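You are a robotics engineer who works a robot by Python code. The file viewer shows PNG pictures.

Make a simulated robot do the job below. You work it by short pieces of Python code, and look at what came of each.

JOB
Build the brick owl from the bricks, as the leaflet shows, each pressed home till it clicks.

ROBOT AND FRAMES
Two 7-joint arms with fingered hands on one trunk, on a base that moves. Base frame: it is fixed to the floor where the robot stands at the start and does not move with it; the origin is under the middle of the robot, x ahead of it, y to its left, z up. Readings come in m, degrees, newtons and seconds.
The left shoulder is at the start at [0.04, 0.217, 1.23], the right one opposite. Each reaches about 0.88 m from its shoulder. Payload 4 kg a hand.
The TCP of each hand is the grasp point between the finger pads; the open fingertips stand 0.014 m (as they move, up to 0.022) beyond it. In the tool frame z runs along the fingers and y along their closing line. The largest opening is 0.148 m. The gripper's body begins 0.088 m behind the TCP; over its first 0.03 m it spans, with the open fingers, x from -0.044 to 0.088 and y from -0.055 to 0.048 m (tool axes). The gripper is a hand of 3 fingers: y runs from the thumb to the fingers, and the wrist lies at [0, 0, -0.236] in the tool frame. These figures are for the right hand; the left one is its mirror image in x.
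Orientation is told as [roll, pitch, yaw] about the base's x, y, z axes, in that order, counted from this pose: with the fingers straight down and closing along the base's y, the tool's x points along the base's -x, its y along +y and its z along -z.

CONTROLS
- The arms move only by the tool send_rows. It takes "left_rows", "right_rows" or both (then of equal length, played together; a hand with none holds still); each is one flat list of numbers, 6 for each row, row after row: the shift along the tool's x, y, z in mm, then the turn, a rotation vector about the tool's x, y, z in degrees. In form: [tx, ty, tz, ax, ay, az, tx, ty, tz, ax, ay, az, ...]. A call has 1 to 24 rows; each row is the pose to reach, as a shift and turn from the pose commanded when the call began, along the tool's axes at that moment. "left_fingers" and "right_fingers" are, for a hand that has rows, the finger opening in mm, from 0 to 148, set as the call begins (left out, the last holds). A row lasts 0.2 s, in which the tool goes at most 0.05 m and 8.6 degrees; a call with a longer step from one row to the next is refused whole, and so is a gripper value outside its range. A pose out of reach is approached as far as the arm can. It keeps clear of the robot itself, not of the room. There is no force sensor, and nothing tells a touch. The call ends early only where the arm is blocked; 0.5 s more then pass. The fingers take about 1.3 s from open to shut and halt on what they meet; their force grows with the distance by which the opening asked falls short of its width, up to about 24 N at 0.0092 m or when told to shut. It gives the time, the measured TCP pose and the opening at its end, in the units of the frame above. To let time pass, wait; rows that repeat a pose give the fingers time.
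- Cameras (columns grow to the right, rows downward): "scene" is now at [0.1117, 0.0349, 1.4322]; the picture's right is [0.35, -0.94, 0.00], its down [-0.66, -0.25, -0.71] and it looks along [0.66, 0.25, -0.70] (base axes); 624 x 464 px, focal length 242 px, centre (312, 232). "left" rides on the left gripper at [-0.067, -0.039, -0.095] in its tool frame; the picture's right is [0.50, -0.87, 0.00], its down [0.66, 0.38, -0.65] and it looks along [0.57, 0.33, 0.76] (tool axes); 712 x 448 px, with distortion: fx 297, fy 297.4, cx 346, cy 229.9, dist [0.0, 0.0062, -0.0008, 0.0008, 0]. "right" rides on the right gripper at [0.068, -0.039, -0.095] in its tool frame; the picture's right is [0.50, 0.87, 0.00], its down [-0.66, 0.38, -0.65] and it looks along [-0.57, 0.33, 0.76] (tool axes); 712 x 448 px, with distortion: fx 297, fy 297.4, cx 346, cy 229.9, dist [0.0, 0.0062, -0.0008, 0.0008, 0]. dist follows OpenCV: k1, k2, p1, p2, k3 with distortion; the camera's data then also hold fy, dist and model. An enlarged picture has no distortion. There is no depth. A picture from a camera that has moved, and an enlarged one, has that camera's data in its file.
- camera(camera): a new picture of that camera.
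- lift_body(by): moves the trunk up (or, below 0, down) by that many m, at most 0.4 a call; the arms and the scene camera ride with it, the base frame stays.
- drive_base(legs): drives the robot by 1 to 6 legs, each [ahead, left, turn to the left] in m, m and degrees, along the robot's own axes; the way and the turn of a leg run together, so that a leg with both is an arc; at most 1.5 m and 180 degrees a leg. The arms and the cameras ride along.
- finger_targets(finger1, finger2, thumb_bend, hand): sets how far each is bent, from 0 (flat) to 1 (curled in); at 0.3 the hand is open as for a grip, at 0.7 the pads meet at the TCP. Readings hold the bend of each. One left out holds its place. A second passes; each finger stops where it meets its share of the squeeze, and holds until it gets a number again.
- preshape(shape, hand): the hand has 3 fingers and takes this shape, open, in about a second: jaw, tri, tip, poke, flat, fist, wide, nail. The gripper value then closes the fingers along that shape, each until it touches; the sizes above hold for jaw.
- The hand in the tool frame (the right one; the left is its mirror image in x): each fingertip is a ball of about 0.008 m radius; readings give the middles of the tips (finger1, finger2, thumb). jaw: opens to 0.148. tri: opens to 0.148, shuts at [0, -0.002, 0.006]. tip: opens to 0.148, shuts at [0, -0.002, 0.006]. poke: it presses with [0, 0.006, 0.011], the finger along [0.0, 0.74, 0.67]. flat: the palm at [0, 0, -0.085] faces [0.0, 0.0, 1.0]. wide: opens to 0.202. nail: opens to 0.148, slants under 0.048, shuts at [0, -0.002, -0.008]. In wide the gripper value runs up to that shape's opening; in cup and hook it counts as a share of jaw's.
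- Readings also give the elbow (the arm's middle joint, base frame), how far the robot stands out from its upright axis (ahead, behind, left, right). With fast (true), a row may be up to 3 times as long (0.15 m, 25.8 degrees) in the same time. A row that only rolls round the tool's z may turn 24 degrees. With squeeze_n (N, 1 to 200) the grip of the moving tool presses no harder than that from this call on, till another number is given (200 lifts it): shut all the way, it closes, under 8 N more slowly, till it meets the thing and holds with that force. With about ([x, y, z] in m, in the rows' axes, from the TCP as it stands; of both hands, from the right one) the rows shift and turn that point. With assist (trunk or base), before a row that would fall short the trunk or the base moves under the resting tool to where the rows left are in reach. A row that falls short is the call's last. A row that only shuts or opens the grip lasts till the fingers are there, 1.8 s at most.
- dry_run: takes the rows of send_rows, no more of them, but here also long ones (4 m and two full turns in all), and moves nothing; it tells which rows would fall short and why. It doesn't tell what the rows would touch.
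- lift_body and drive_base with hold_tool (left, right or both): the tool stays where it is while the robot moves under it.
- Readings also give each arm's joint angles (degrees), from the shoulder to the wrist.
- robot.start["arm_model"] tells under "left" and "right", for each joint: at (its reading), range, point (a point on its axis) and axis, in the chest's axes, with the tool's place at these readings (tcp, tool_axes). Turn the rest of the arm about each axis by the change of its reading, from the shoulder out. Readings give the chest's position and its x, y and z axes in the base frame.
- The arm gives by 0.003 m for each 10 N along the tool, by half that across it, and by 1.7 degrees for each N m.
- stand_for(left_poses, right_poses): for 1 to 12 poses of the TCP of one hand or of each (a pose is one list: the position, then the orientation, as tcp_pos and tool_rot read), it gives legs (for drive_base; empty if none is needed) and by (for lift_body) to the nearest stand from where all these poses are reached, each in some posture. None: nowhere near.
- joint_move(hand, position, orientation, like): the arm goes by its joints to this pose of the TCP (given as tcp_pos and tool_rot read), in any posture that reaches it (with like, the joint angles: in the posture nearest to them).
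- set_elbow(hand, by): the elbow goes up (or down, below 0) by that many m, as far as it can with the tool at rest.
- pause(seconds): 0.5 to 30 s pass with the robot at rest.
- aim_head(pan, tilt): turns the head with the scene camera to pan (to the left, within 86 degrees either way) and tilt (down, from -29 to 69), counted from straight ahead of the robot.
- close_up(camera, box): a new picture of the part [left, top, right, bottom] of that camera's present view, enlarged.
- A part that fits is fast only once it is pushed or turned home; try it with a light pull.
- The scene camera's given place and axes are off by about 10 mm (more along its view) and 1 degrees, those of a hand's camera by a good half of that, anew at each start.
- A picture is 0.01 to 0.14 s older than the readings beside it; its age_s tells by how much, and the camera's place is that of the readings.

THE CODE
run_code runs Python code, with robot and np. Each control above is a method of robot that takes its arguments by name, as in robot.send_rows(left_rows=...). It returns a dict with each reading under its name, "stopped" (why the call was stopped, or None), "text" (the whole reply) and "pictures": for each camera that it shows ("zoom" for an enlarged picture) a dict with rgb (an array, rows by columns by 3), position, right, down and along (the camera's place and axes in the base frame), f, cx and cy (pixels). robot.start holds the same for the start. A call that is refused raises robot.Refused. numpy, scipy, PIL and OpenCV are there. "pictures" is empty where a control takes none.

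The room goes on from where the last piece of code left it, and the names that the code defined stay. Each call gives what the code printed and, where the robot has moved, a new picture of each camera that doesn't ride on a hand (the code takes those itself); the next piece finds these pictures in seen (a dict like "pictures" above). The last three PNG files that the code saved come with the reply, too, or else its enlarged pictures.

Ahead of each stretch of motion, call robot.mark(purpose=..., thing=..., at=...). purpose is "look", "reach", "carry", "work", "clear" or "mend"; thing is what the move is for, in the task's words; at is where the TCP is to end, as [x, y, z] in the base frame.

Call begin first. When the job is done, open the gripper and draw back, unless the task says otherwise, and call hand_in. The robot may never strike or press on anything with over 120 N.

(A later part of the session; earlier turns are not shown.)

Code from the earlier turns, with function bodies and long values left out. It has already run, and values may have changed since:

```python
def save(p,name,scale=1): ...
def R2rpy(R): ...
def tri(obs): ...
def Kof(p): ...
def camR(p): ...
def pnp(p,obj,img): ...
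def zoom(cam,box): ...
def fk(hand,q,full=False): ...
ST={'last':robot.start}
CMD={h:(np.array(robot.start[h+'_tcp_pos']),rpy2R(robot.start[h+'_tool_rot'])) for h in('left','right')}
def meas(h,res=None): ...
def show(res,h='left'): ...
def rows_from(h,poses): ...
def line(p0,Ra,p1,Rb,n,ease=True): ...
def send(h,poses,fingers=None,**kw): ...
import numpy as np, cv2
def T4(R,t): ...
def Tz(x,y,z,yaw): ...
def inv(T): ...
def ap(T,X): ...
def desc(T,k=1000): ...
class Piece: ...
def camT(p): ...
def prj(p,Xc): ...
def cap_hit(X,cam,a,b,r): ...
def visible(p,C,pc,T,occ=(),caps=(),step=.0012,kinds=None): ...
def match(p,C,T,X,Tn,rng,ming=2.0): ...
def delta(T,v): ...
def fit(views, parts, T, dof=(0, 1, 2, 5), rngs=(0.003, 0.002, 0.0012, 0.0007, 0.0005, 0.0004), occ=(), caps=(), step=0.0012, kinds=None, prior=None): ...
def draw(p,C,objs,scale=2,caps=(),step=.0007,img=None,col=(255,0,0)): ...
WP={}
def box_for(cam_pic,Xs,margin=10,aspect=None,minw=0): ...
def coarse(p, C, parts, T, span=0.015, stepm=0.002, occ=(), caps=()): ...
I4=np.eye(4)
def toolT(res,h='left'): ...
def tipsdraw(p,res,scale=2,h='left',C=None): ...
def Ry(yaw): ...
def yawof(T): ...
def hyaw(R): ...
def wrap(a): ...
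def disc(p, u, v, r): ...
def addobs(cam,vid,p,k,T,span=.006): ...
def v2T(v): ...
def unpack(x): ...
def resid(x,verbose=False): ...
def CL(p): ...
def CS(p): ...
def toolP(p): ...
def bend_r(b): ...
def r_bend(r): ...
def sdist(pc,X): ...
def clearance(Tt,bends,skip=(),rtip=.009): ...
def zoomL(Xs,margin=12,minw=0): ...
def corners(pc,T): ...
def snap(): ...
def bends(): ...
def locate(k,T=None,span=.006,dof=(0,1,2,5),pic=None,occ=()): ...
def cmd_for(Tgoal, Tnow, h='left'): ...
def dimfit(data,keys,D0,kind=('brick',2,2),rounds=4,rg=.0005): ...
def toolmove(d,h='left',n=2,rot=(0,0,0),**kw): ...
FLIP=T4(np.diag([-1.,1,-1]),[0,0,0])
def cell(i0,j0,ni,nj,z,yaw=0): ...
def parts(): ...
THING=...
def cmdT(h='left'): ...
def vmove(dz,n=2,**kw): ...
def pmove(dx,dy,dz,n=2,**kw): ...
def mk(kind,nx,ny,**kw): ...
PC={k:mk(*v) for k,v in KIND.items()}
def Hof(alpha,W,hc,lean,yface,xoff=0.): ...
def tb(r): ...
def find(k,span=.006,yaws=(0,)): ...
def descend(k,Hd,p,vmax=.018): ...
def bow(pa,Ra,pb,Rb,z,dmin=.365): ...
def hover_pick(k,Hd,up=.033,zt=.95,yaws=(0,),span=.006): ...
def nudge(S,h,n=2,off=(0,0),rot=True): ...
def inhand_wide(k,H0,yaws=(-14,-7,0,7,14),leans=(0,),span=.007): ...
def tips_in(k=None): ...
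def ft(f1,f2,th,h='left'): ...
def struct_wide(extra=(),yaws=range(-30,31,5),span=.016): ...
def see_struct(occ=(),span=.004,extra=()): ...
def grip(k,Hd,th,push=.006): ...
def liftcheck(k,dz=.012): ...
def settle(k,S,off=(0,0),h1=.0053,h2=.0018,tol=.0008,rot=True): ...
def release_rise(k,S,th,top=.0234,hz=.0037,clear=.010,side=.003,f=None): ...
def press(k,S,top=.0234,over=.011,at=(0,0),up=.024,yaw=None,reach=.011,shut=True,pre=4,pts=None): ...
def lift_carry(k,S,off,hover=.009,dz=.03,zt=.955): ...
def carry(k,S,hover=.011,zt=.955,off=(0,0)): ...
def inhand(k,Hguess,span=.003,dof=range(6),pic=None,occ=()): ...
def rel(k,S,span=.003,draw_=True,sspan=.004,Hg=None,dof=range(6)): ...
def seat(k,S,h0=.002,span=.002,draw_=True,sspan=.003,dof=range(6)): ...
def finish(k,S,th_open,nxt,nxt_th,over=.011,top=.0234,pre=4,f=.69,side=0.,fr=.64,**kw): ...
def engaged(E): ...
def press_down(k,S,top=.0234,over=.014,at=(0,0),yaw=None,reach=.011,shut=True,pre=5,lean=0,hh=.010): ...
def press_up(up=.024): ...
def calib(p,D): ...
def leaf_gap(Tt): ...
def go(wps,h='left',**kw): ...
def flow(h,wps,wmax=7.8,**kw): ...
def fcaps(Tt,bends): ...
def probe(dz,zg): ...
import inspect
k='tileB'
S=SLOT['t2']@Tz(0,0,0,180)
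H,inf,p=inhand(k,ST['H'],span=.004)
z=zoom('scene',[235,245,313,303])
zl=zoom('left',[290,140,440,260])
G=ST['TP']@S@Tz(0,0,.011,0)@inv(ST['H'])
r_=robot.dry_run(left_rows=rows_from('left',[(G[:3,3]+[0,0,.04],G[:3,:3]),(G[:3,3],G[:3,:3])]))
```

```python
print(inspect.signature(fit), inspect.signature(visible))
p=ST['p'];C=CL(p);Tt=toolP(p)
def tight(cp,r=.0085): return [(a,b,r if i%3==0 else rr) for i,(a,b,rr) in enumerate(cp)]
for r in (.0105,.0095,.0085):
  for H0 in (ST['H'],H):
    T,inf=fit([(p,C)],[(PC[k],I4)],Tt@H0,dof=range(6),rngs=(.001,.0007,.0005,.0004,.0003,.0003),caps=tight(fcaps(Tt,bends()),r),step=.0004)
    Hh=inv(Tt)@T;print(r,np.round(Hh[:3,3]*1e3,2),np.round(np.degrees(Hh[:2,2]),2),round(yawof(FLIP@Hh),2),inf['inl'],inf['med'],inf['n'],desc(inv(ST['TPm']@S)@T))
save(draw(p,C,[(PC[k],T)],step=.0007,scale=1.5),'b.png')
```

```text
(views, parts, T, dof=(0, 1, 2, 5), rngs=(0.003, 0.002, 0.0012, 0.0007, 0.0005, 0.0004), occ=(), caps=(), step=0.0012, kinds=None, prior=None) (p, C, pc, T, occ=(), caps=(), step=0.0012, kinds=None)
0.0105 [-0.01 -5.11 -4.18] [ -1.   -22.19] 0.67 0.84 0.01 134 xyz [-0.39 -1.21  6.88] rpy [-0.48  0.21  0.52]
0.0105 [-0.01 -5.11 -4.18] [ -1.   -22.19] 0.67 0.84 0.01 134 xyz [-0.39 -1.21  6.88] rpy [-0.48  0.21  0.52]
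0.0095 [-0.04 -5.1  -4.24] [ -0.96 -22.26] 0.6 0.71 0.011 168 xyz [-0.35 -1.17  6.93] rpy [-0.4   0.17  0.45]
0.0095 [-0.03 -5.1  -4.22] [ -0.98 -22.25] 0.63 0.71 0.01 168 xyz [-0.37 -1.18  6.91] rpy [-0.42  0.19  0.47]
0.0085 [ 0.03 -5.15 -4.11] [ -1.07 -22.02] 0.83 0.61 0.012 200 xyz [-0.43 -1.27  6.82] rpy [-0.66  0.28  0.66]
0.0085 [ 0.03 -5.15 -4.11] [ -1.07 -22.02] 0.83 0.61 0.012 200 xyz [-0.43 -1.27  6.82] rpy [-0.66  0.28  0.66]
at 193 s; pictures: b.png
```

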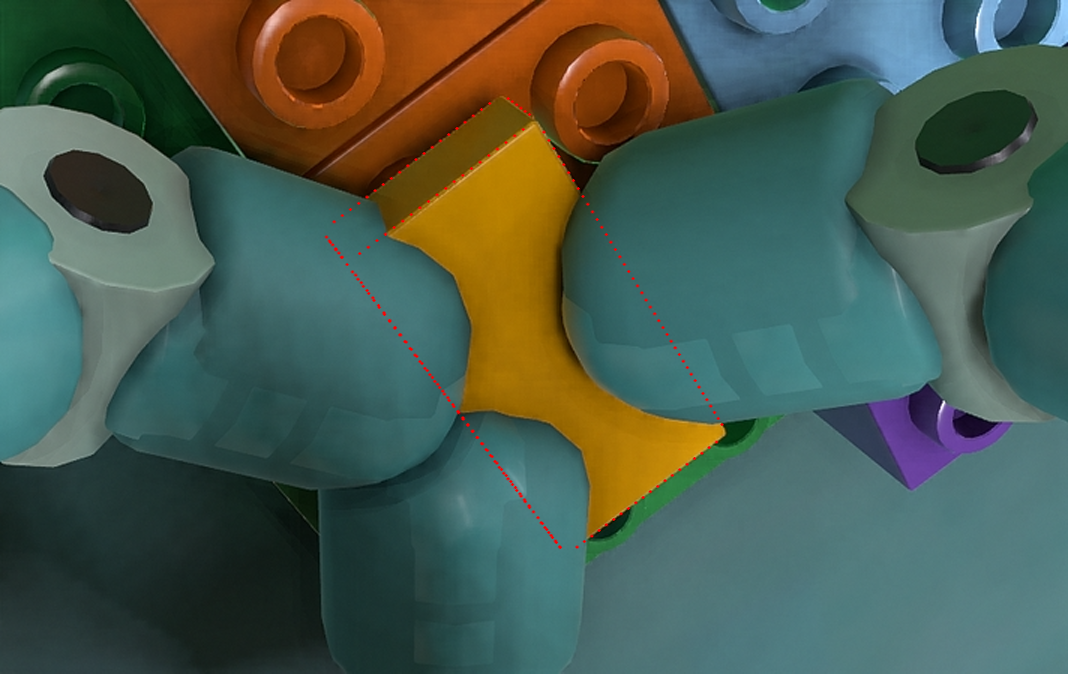

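```python
def locate(k,T=None,span=.006,dof=(0,1,2,5),pic=None,occ=()):
    T=WP[k] if T is None else T;p=pic or zoomL(corners(PC[k],T),18);C=CL(p);caps=fcaps(toolP(p),bends());small=k.startswith('tile')
    if small and ST['last']['left_shape']=='nail': caps=tight(caps,.0108)
    if span: T=coarse(p,C,[(PC[k],I4)],T,span=span,caps=caps,occ=occ)
    if PC[k].kind=='round': dof=[d for d in dof if d!=5]
    T,inf=fit([(p,C)],[(PC[k],I4)],T,dof=dof,rngs=(.002,.0012,.0007,.0005,.0004,.0004)+((.0003,.0003) if small else ()),caps=caps,occ=occ,step=.0004 if small else .0012)
    return T,inf,p
E=rel(k,S,span=0,sspan=.002,draw_=False)
nudge(S,.0050,rot=False);E=rel(k,S,span=0,sspan=.002);tips_in()
```

```text
tileB in tool [-0.08 -5.14 -4.27] lean x,y [ -0.89 -22.07] yaw 0.68 0.9 0.013 127
  plate xyz [603.69 -32.31 868.58] rpy [  0.36   0.12 -59.75] 0.83 | piece vs slot xyz [-0.32 -1.2   6.96] rpy [-0.61  0.1   0.57] | cmd-tool [-1.1 -1.4 -0.2]
t 193.4 stopped None | left [0.5887, -0.0597, 0.8892] [-23.7, -0.9, 120.6] w 0.0079 bend [0.75, 0.75, 0.58] q [86.6, 10.3, -110.7, 112.7, -148.5, 115.4, 119.9]
tileB in tool [-0.13 -4.76 -4.52] lean x,y [ -0.85 -23.99] yaw -0.59 0.88 0.019 128
  plate xyz [603.16 -32.54 868.98] rpy [  0.13   0.12 -59.75] 0.82 | piece vs slot xyz [-0.21  0.25  5.44] rpy [ 1.21 -0.03 -0.72] | cmd-tool [-0.9 -1.1 -1.1]
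tips in piece [[6.3, 9.5, 0.7], [-7.1, 9.0, 0.2], [0.6, -11.0, 8.3]]
at 193 s; pictures: scene, a.png, b.png
```

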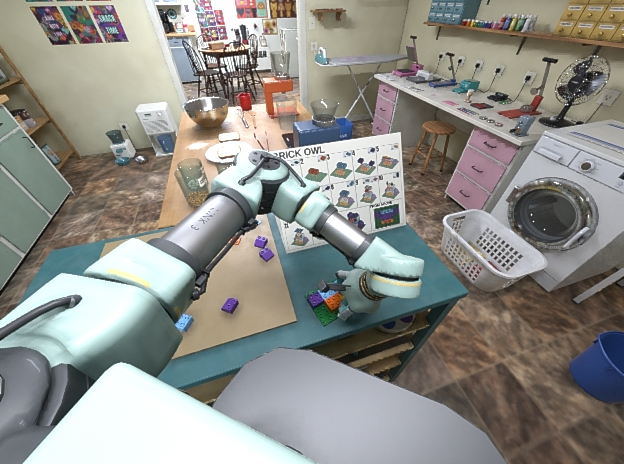

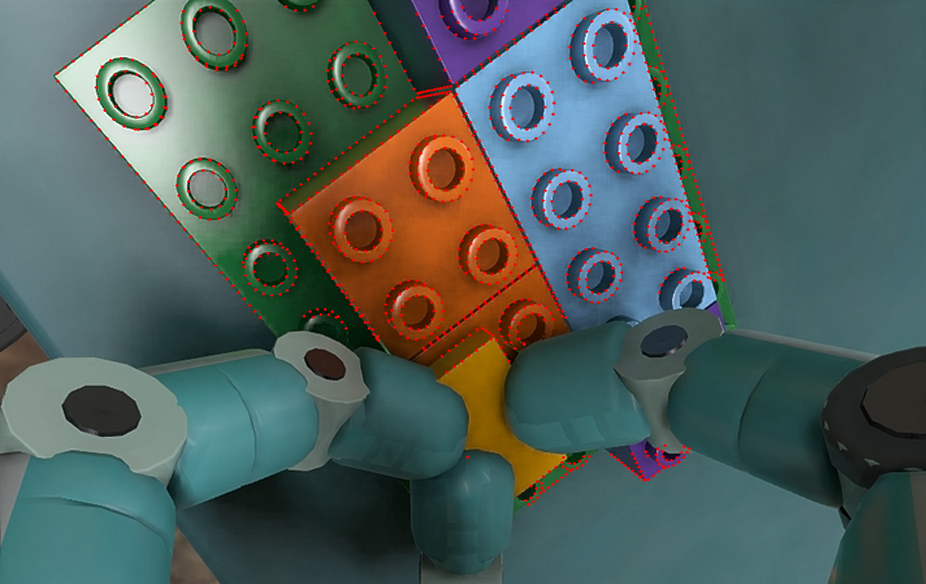

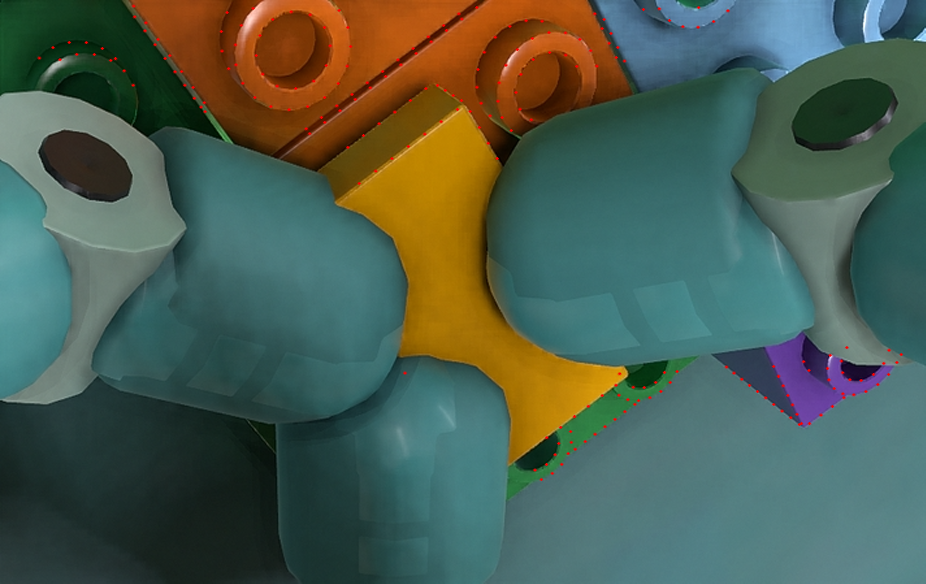

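```python
robot.mark(purpose='work',thing=THING[k],at=[float(x) for x in CMD['left'][0]-[0,0,.004]])
pmove(-.0001,0,-.0040,n=2);E=rel(k,S,span=0.001,sspan=.002);tips_in()
```

```text
cmd z 882.4 t 194.0 stopped None | left [0.5876, -0.0608, 0.8862] [-23.7, -0.8, 120.6] w 0.0082 bend [0.75, 0.75, 0.58] q [86.4, 10.2, -110.8, 112.6, -148.7, 115.4, 120.1]
tileB in tool [-0.16 -5.05 -4.56] lean x,y [  0.02 -24.44] yaw -0.88 0.87 0.016 131
  plate xyz [604.21 -35.   869.21] rpy [  0.26   0.01 -59.86] 0.83 | piece vs slot xyz [0.19 1.14 4.55] rpy [ 1.72 -0.79 -0.66] | cmd-tool [-0.8  1.7 -4.2]
tips in piece [[6.3, 9.7, 0.4], [-7.1, 9.2, 0.0], [0.7, -10.7, 8.2]]
at 194 s; pictures: scene, a.png, b.png
```

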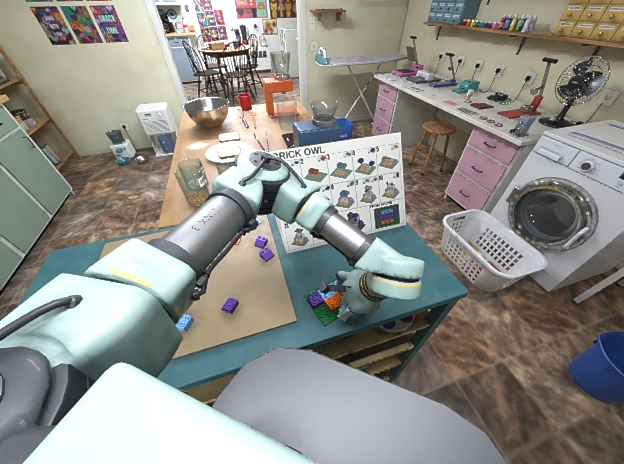

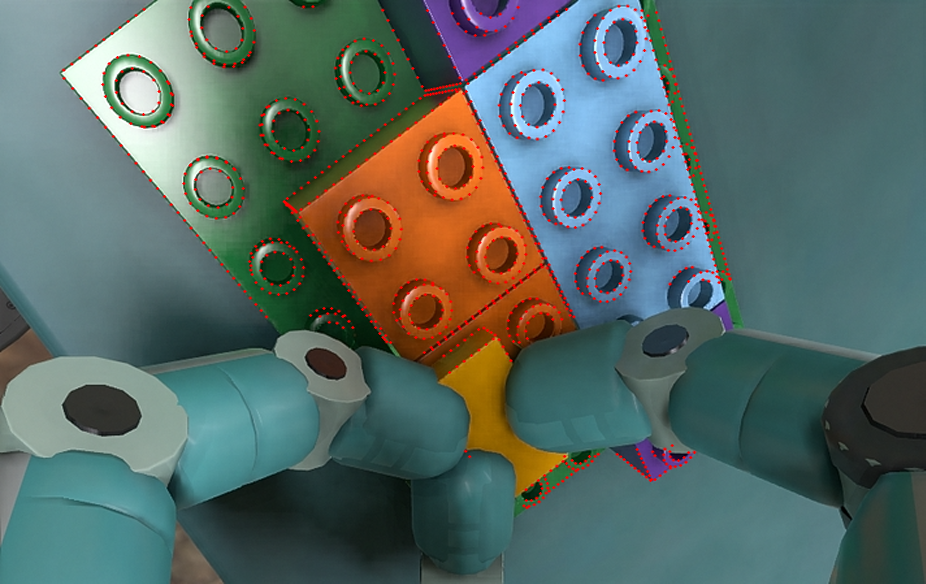

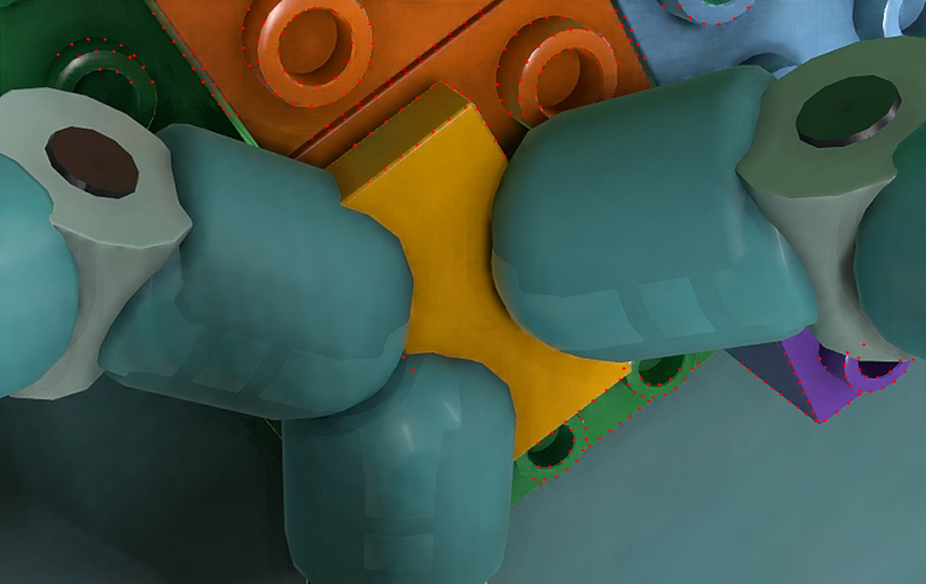

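```python
pmove(.0001,.0010,.0040,n=2);E=rel(k,S,span=0.001,sspan=.002,draw_=False);tips_in()
```

```text
cmd z 886.4 t 194.6 stopped None | left [0.589, -0.0609, 0.8865] [-23.7, -0.9, 120.5] w 0.0082 bend [0.75, 0.75, 0.58] q [86.5, 10.4, -110.8, 112.6, -148.6, 115.3, 119.9]
tileB in tool [-0.23 -5.14 -4.81] lean x,y [  0.06 -25.13] yaw -1.08 0.86 0.022 135
  plate xyz [605.45 -33.26 869.44] rpy [  0.12   0.03 -59.58] 0.83 | piece vs slot xyz [0.26 1.18 4.6 ] rpy [ 2.49 -0.88 -1.06] | cmd-tool [-1.2  0.4 -0.3]
tips in piece [[6.2, 9.7, -0.0], [-7.2, 9.2, -0.3], [0.7, -10.6, 8.1]]
at 195 s; pictures: scene, 555_zoom.png, 556_zoom.png
```

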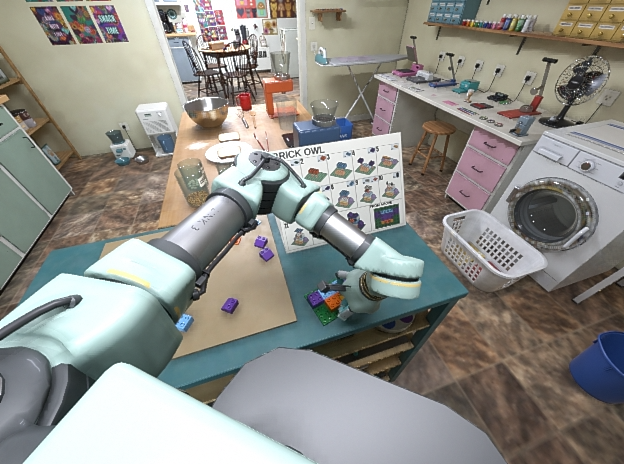

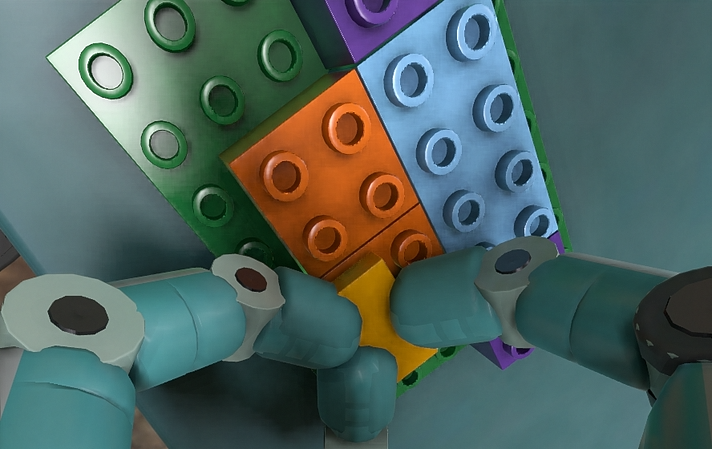

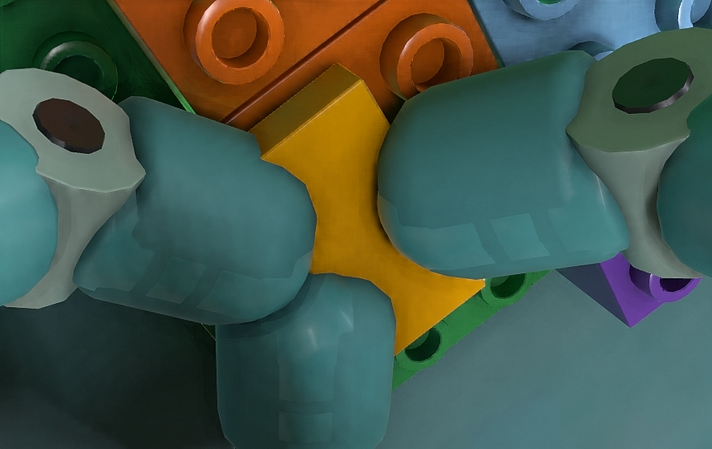

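```python
p0,Rc=CMD['left'];d=ST['TP'][:3,:3]@np.array([.0002,.0014,0])
res=send('left',[(p0+[0,0,.0022],Rc),(p0+d+[0,0,.0024],Rc)]);show(res)
E=rel(k,S,span=0.001,sspan=.002,draw_=False);tips_in()
```

```text
t 195.3 stopped None | left [0.5914, -0.0596, 0.8894] [-23.6, -0.9, 120.6] w 0.008 bend [0.75, 0.75, 0.58] q [86.8, 10.5, -110.6, 112.7, -148.3, 115.4, 119.7]
tileB in tool [-0.16 -4.97 -4.64] lean x,y [ -0.38 -25.06] yaw -0.66 0.88 0.018 133
  plate xyz [605.48 -32.22 869.35] rpy [  0.28   0.1  -59.59] 0.83 | piece vs slot xyz [0.11 0.26 6.97] rpy [ 2.45 -0.46 -0.79] | cmd-tool [-0.8 -0.5 -0.3]
tips in piece [[6.3, 9.6, 0.3], [-7.1, 9.1, -0.1], [0.7, -10.7, 8.3]]
at 195 s; pictures: scene, 560_zoom.png, 561_zoom.png
```

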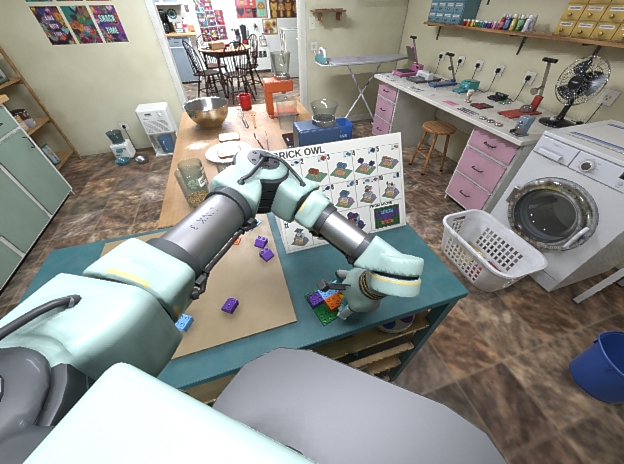

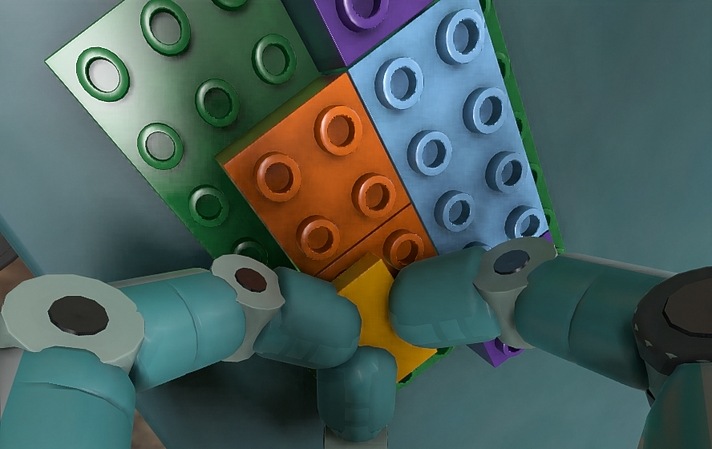

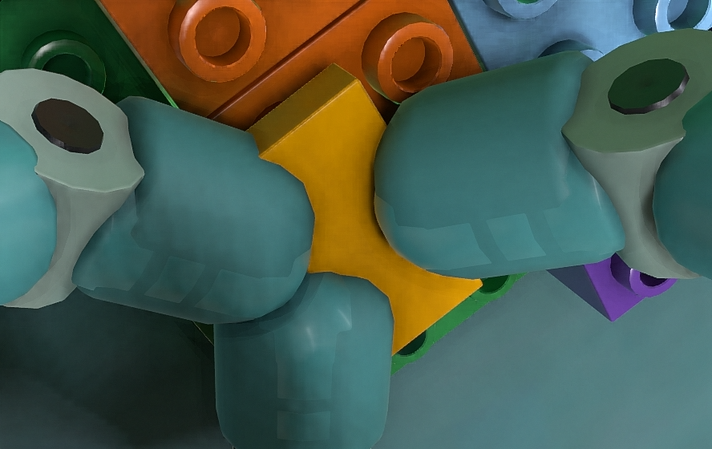

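```python
pmove(.0001,.0007,-.0045,n=2);E=rel(k,S,span=0.001,sspan=.002);tips_in()
```

```text
cmd z 884.3 t 196.1 stopped None | left [0.5905, -0.0611, 0.8871] [-23.7, -0.8, 120.6] w 0.008 bend [0.75, 0.76, 0.58] q [86.4, 10.5, -110.8, 112.3, -148.6, 115.1, 119.7]
tileB in tool [-0.09 -5.02 -5.15] lean x,y [ -0.65 -29.26] yaw -0.46 0.89 0.018 132
  plate xyz [605.87 -33.15 868.89] rpy [  0.2   -0.09 -59.55] 0.82 | piece vs slot xyz [-0.99  0.18  4.89] rpy [ 7.2  -0.08 -0.73] | cmd-tool [-1.3  1.4 -1.9]
tips in piece [[5.8, 9.4, -0.0], [-6.4, 9.6, 0.4], [0.7, -10.2, 8.7]]
at 196 s; pictures: scene, a.png, b.png
```

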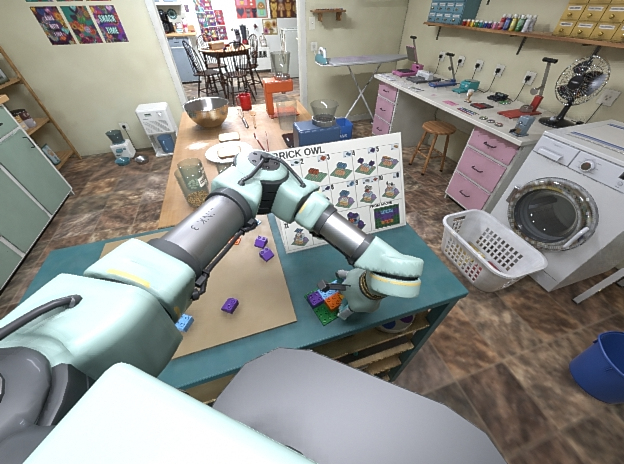

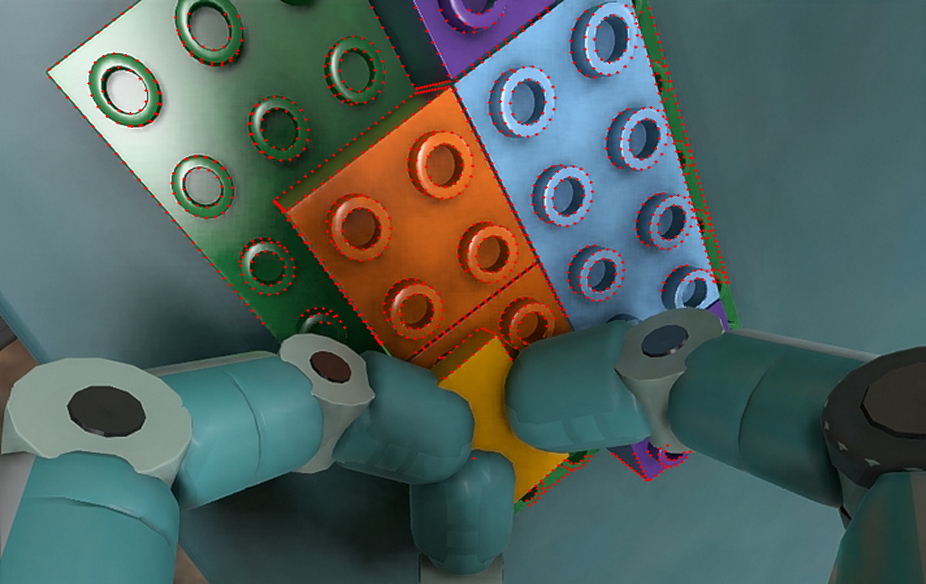

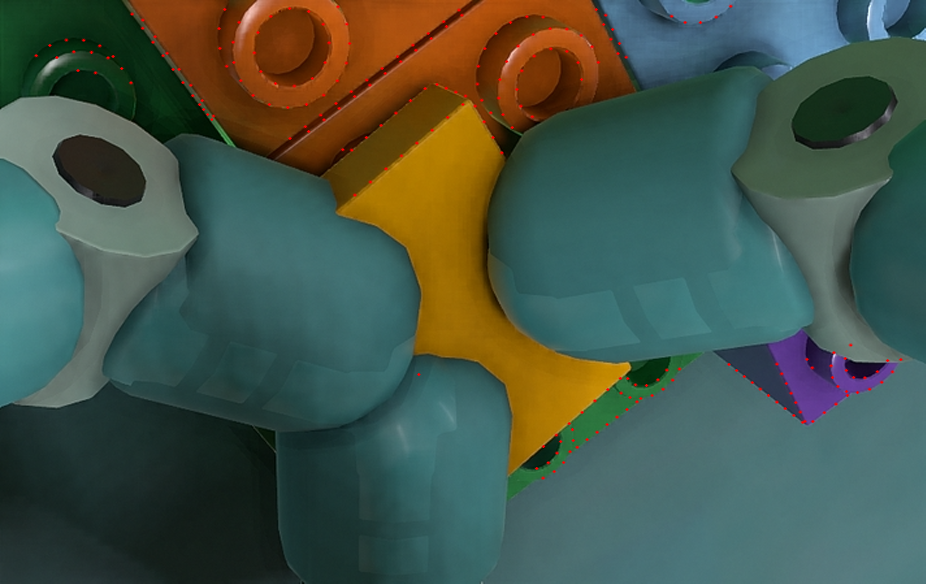

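```python
p0,Rc=CMD['left'];d=ST['TP'][:3,:3]@np.array([-.0010,.0002,0])
res=send('left',[(p0+[0,0,.0035],Rc),(p0+d+[0,0,.0045],Rc),(p0+d+[0,0,.0022],Rc),(p0+d+[0,0,.0003],Rc)]);show(res)
E=rel(k,S,span=0.001,sspan=.002);tips_in()
```

```text
t 197.3 stopped None | left [0.5902, -0.0597, 0.8869] [-23.7, -0.9, 120.6] w 0.0074 bend [0.75, 0.76, 0.58] q [86.5, 10.6, -110.8, 112.6, -148.6, 115.1, 119.7]
tileB in tool [-0.14 -4.67 -5.34] lean x,y [ -0.09 -31.57] yaw -1.76 0.87 0.027 135
  plate xyz [605.39 -32.36 868.3 ] rpy [  0.11   0.02 -59.48] 0.83 | piece vs slot xyz [0.19 0.36 5.06] rpy [ 9.93 -0.4  -2.06] | cmd-tool [-0.8  0.5 -1.1]
tips in piece [[5.5, 9.1, -0.5], [-6.7, 9.1, 0.0], [0.9, -10.1, 9.2]]
at 197 s; pictures: scene, a.png, b.png
```

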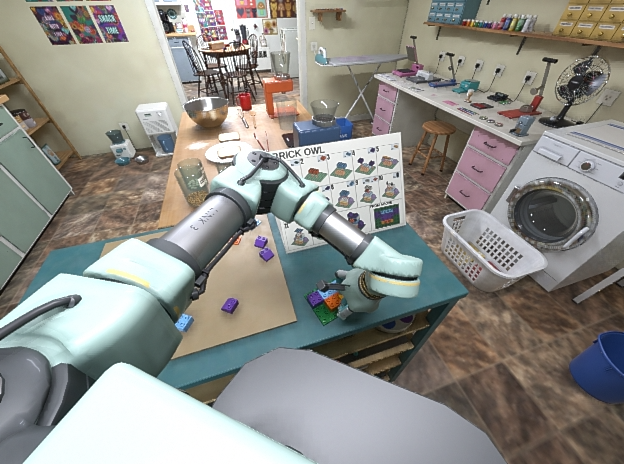

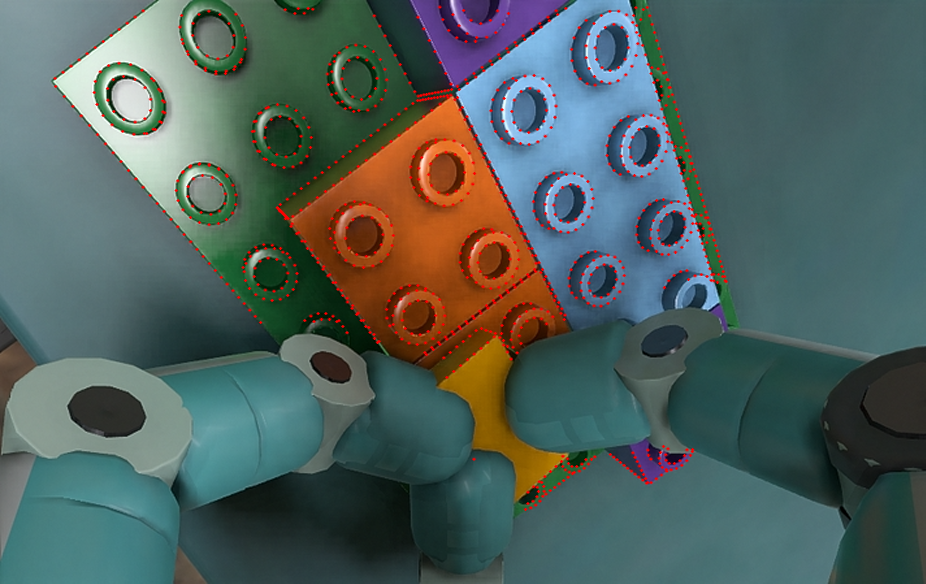

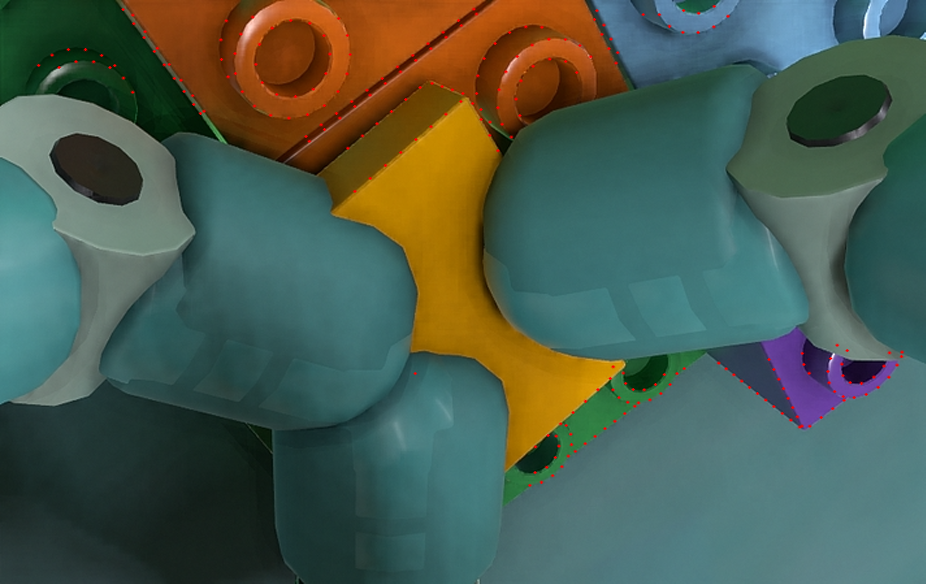

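```python
p0,Rc=CMD['left']
res=send('left',[(p0,Rc)],fingers=30);show(res);print(res['left_fingertips'])
E=seat(k,S,.0037,span=.003)
```

```text
t 198.4 stopped None | left [0.5907, -0.0596, 0.8862] [-23.6, -0.9, 120.6] w 0.03 bend [0.66, 0.67, 0.55] q [86.4, 10.6, -110.8, 112.6, -148.6, 115.1, 119.8]
[[-0.019, 0.0114, -0.0075], [0.0197, 0.0129, -0.0075], [-0.0003, -0.0246, -0.0088]]
  plate xyz [605.91 -31.83 869.11] rpy [  0.12  -0.03 -59.45] 0.82 | tileB vs slot xyz [0.58 0.48 4.62] rpy [ 5.94 -1.23  0.63] 0.93 357 | tcp vs slot [ 0.4  2.9 -2.7] | cmd-tool [-0.9 -0.  -1. ]
at 198 s; pictures: scene, a.png, b.png
```

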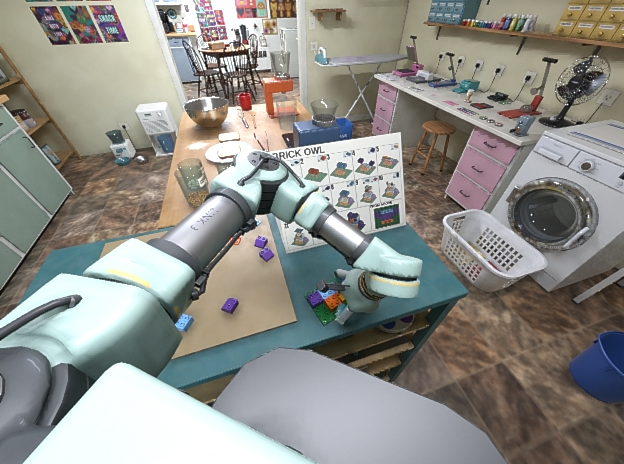

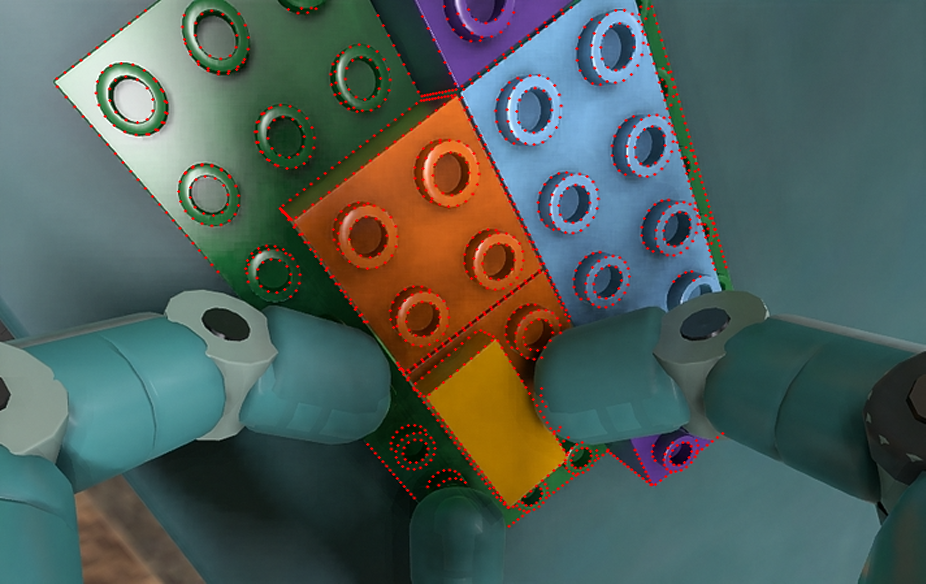

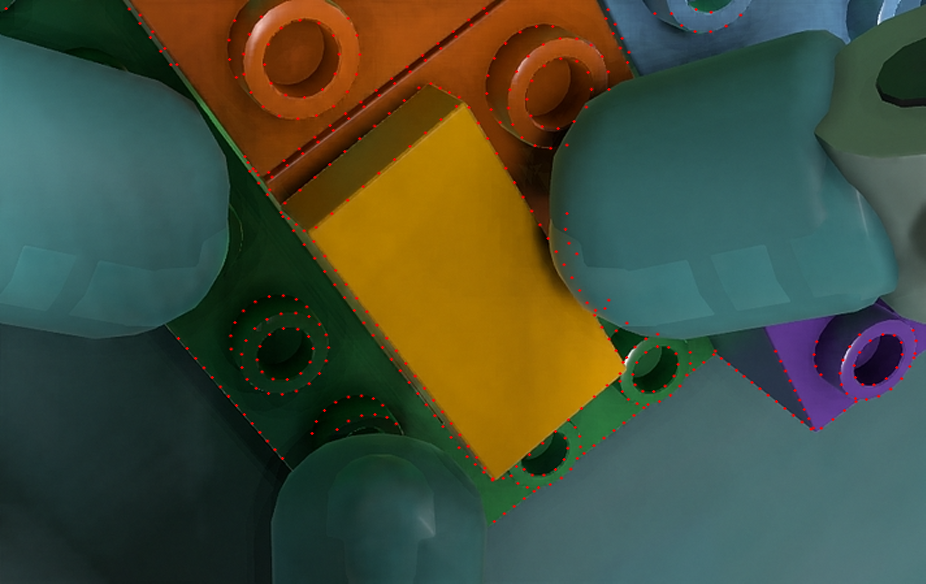

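```python
res=send('left',[(p0,Rc)],fingers=44);show(res);print(res['left_fingertips'])
E=seat(k,S,.0037,span=.003)
```

```text
t 199.2 stopped None | left [0.5908, -0.0596, 0.8863] [-23.7, -0.9, 120.6] w 0.0415 bend [0.62, 0.62, 0.51] q [86.4, 10.7, -110.8, 112.6, -148.6, 115.1, 119.8]
[[-0.0261, 0.0151, -0.0079], [0.0262, 0.0145, -0.0078], [0.0009, -0.03, -0.0088]]
  plate xyz [605.95 -31.8  869.08] rpy [  0.15  -0.04 -59.44] 0.83 | tileB vs slot xyz [0.63 0.47 4.68] rpy [ 6.03 -1.37  0.65] 0.97 357 | tcp vs slot [ 0.3  2.8 -2.5] | cmd-tool [-1.1 -0.  -1.1]
at 199 s; pictures: scene, a.png, b.png
```

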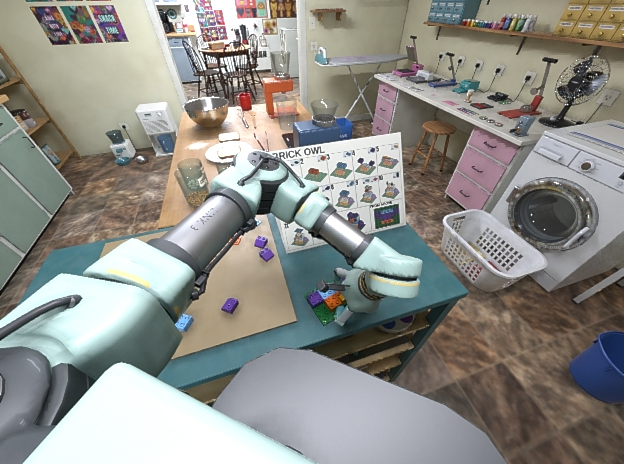

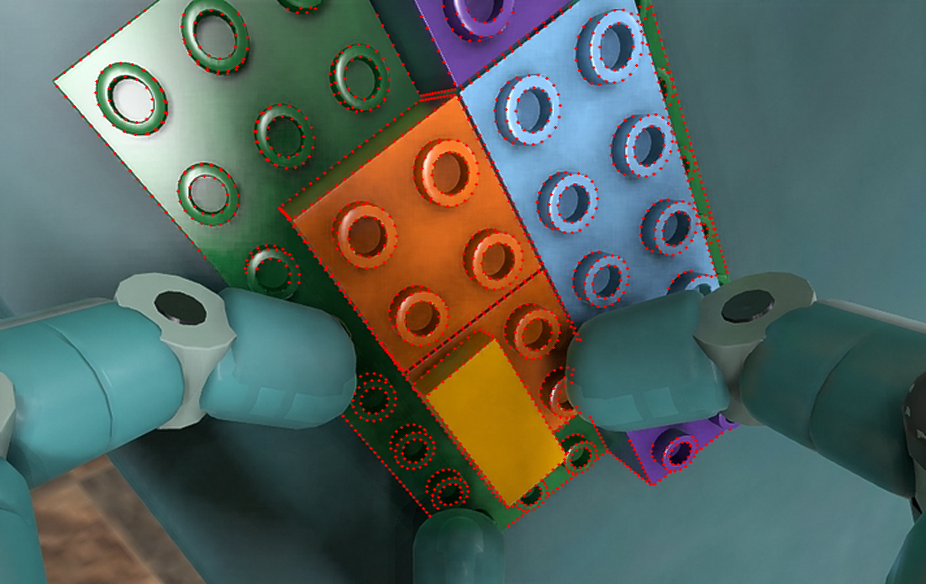

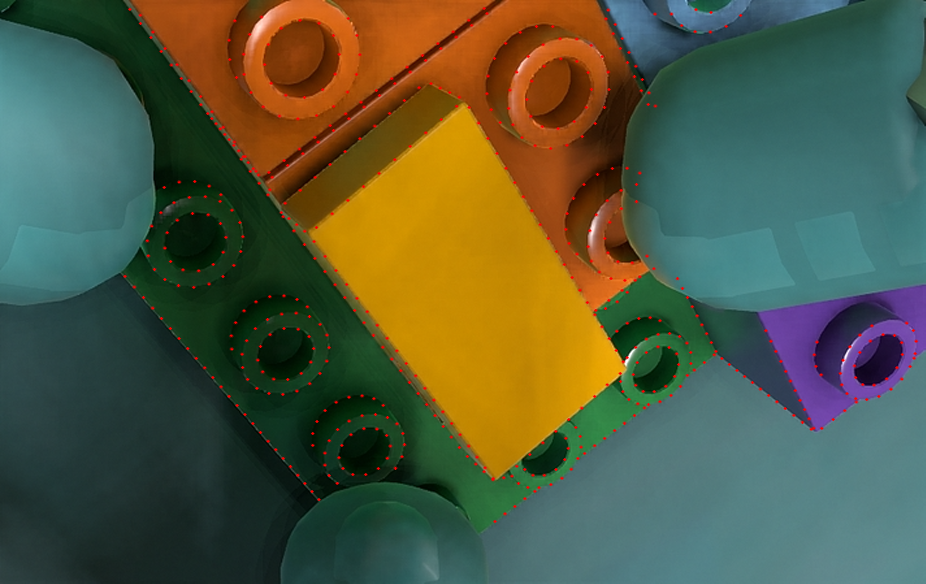

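```python
p0,Rc=CMD['left'];Rg=Ry(yawof(ST['TP'])+180)
c=ap(ST['TP'],S[:3,3]+[0,-.002,.0064+.011+.017])
robot.mark(purpose='work',thing=THING[k],at=[float(x) for x in c-[0,0,.017]])
ps=[(p0+[0,0,.007],Rc)]+line(p0+[0,0,.007],Rc,c+[-.0005,0,0],Rg,4)
res=send('left',ps,squeeze_n=200);show(res)
res=ft(.72,.72,.72);print(res['left_shape'])
E=seat(k,S,.0042,span=.002)
```

```text
t 200.7 stopped None | left [0.592, -0.058, 0.9249] [-0.2, 0.1, 120.7] w 0.0416 bend [0.62, 0.62, 0.51] q [82.7, 25.7, -94.0, 112.8, -131.8, 104.0, 107.6]
t 202.0 bend [0.7, 0.7, 0.71] tips [[-9.8, 6.4, 2.3], [9.9, 6.1, 2.6], [0.3, -1.0, -2.1]] w 0.0002 
fingers
  plate xyz [607.13 -31.28 869.95] rpy [  0.14  -0.01 -59.4 ] 0.86 | tileB vs slot xyz [4.57 0.34 3.42] rpy [ 11.19 -19.97  -3.14] 0.88 200 | tcp vs slot [ 0.3  2.9 34.6] | cmd-tool [-0.7 -0.3 -0.8]
at 202 s; pictures: scene, a.png, b.png
```

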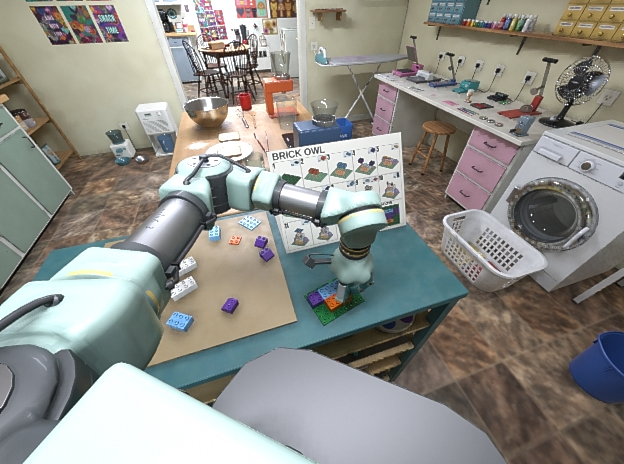

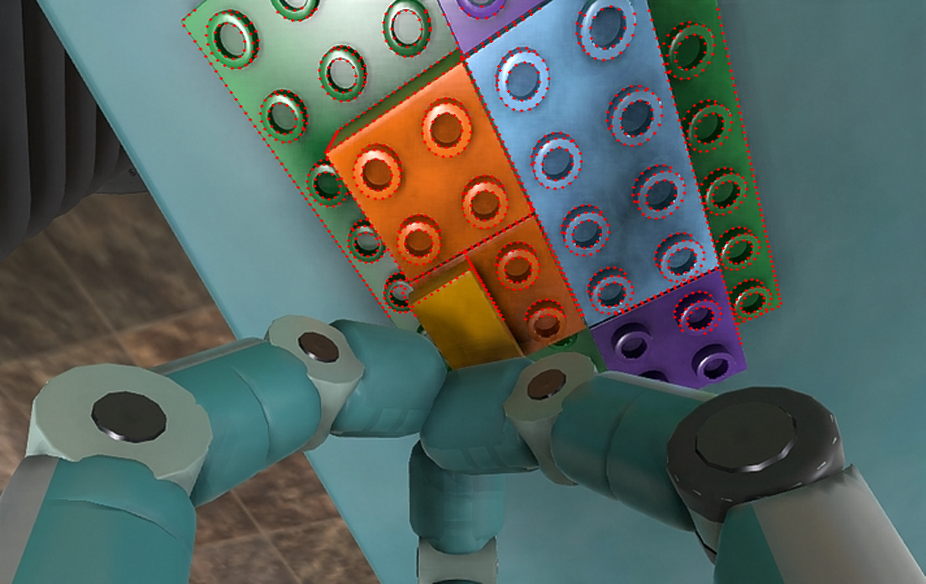

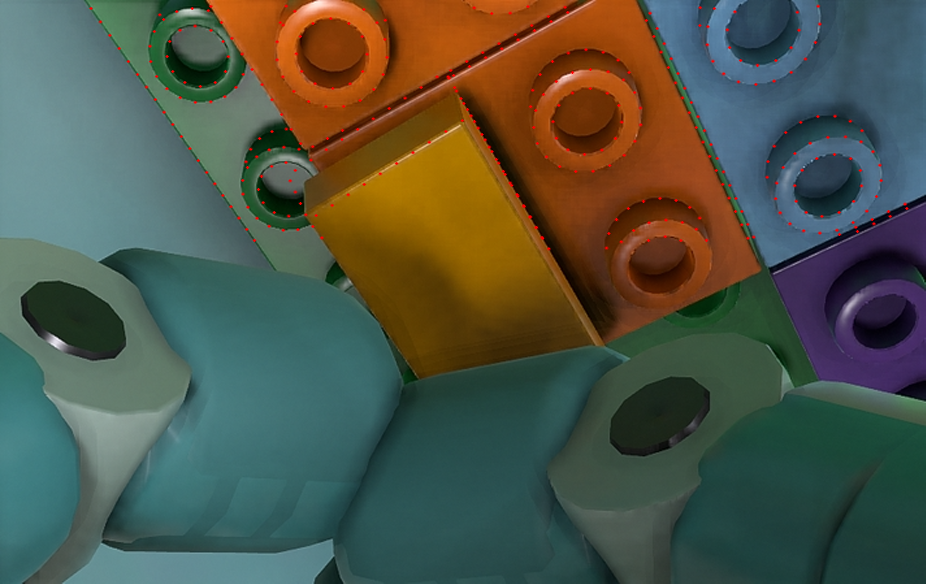

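```python
press_down(k,S,top=.0064,over=.010,at=(0,.0052),reach=.0074,shut=False,pre=3,hh=.010)
E=seat(k,S,0.,span=.001,dof=(0,1,2,5))
```

```text
t 204.3 stopped None | left [0.6, -0.0571, 0.9061] [-0.1, 0.8, 120.6] w 0.0002 bend [0.7, 0.7, 0.72] q [80.6, 26.5, -94.6, 110.8, -133.3, 101.5, 106.3]
[[-0.0081, 0.0043, 0.004], [0.0072, 0.0043, 0.0041], [-0.0004, -0.0035, 0.0027]]
Traceback (most recent call last):
  File "code98", line 2, in <module>
    E=seat(k,S,0.,span=.001,dof=(0,1,2,5))
  File "code67", line 14, in seat
    Tb,inf,p=locate(k,T@S@Tz(0,0,hh,0),span=span,dof=dof,pic=p,occ=[(pc,T@Tp) for pc,Tp in parts()[1:]])
             ~~~~~~^^^^^^^^^^^^^^^^^^^^^^^^^^^^^^^^^^^^^^^^^^^^^^^^^^^^^^^^^^^^^^^^^^^^^^^^^^^^^^^^^^^^^
  File "code89", line 6, in locate
    T,inf=fit([(p,C)],[(PC[k],I4)],T,dof=dof,rngs=(.002,.0012,.0007,.0005,.0004,.0004)+((.0003,.0003) if small else ()),caps=caps,occ=occ,step=.0004 if small else .0012)
          ~~~^^^^^^^^^^^^^^^^^^^^^^^^^^^^^^^^^^^^^^^^^^^^^^^^^^^^^^^^^^^^^^^^^^^^^^^^^^^^^^^^^^^^^^^^^^^^^^^^^^^^^^^^^^^^^^^^^^^^^^^^^^^^^^^^^^^^^^^^^^^^^^^^^^^^^^^^^^^^
ValueError: need at least one array to concatenate
at 204 s; pictures: scene, 591_zoom.png, 592_zoom.png
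```

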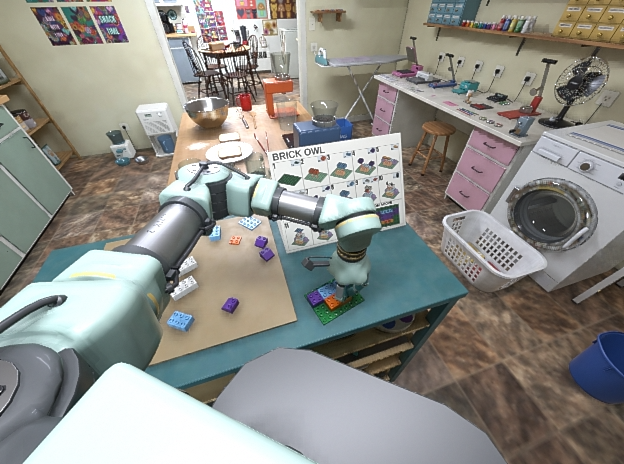

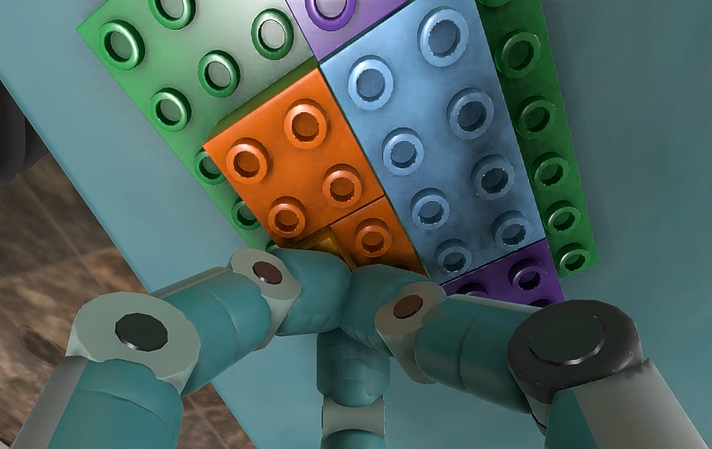

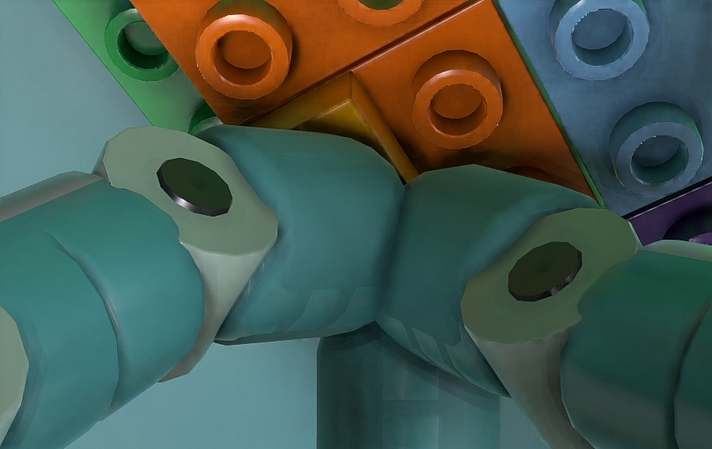

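```python
p0,Rc=CMD['left'];c=ST['pressc'];z0=p0[2]-c[2]
res=send('left',[(np.r_[p0[:2],c[2]+z],Rc) for z in(z0*.55,.001,.007)]);show(res)
robot.mark(purpose='reach',thing=THING['tileA'],at=[float(x) for x in WP['tileA'][:3,3]])
res=send('left',[(np.r_[p0[:2],c[2]+z],Rc) for z in(.012,.017,.021,.024)],fingers=36);show(res);print(res['left_shape'],res['left_fingertips'])
E=seat(k,S,0.,span=.001)
```

```text
t 205.5 stopped None | left [0.5988, -0.055, 0.9097] [-0.2, 0.2, 120.8] w 0.0002 bend [0.69, 0.69, 0.72] q [81.3, 26.5, -94.7, 111.4, -132.8, 102.4, 106.4]
t 206.8 stopped None | left [0.5985, -0.055, 0.9284] [-0.2, 0.2, 120.8] w 0.0357 bend [0.64, 0.65, 0.54] q [83.2, 26.7, -93.7, 112.3, -131.3, 104.0, 106.1]
nail [[-0.0224, 0.0131, -0.0077], [0.0216, 0.0127, -0.0082], [-0.0004, -0.0257, -0.0079]]
  plate xyz [607.13 -31.95 870.49] rpy [  0.12   0.   -59.53] 0.87 | tileB vs slot xyz [-0.45  0.34 -0.68] rpy [0.93 0.11 0.18] 0.96 255 | tcp vs slot [-0.5 -5.6 37.9] | cmd-tool [-1.2  0.6 -1.5]
at 207 s; pictures: scene, a.png, b.png
```

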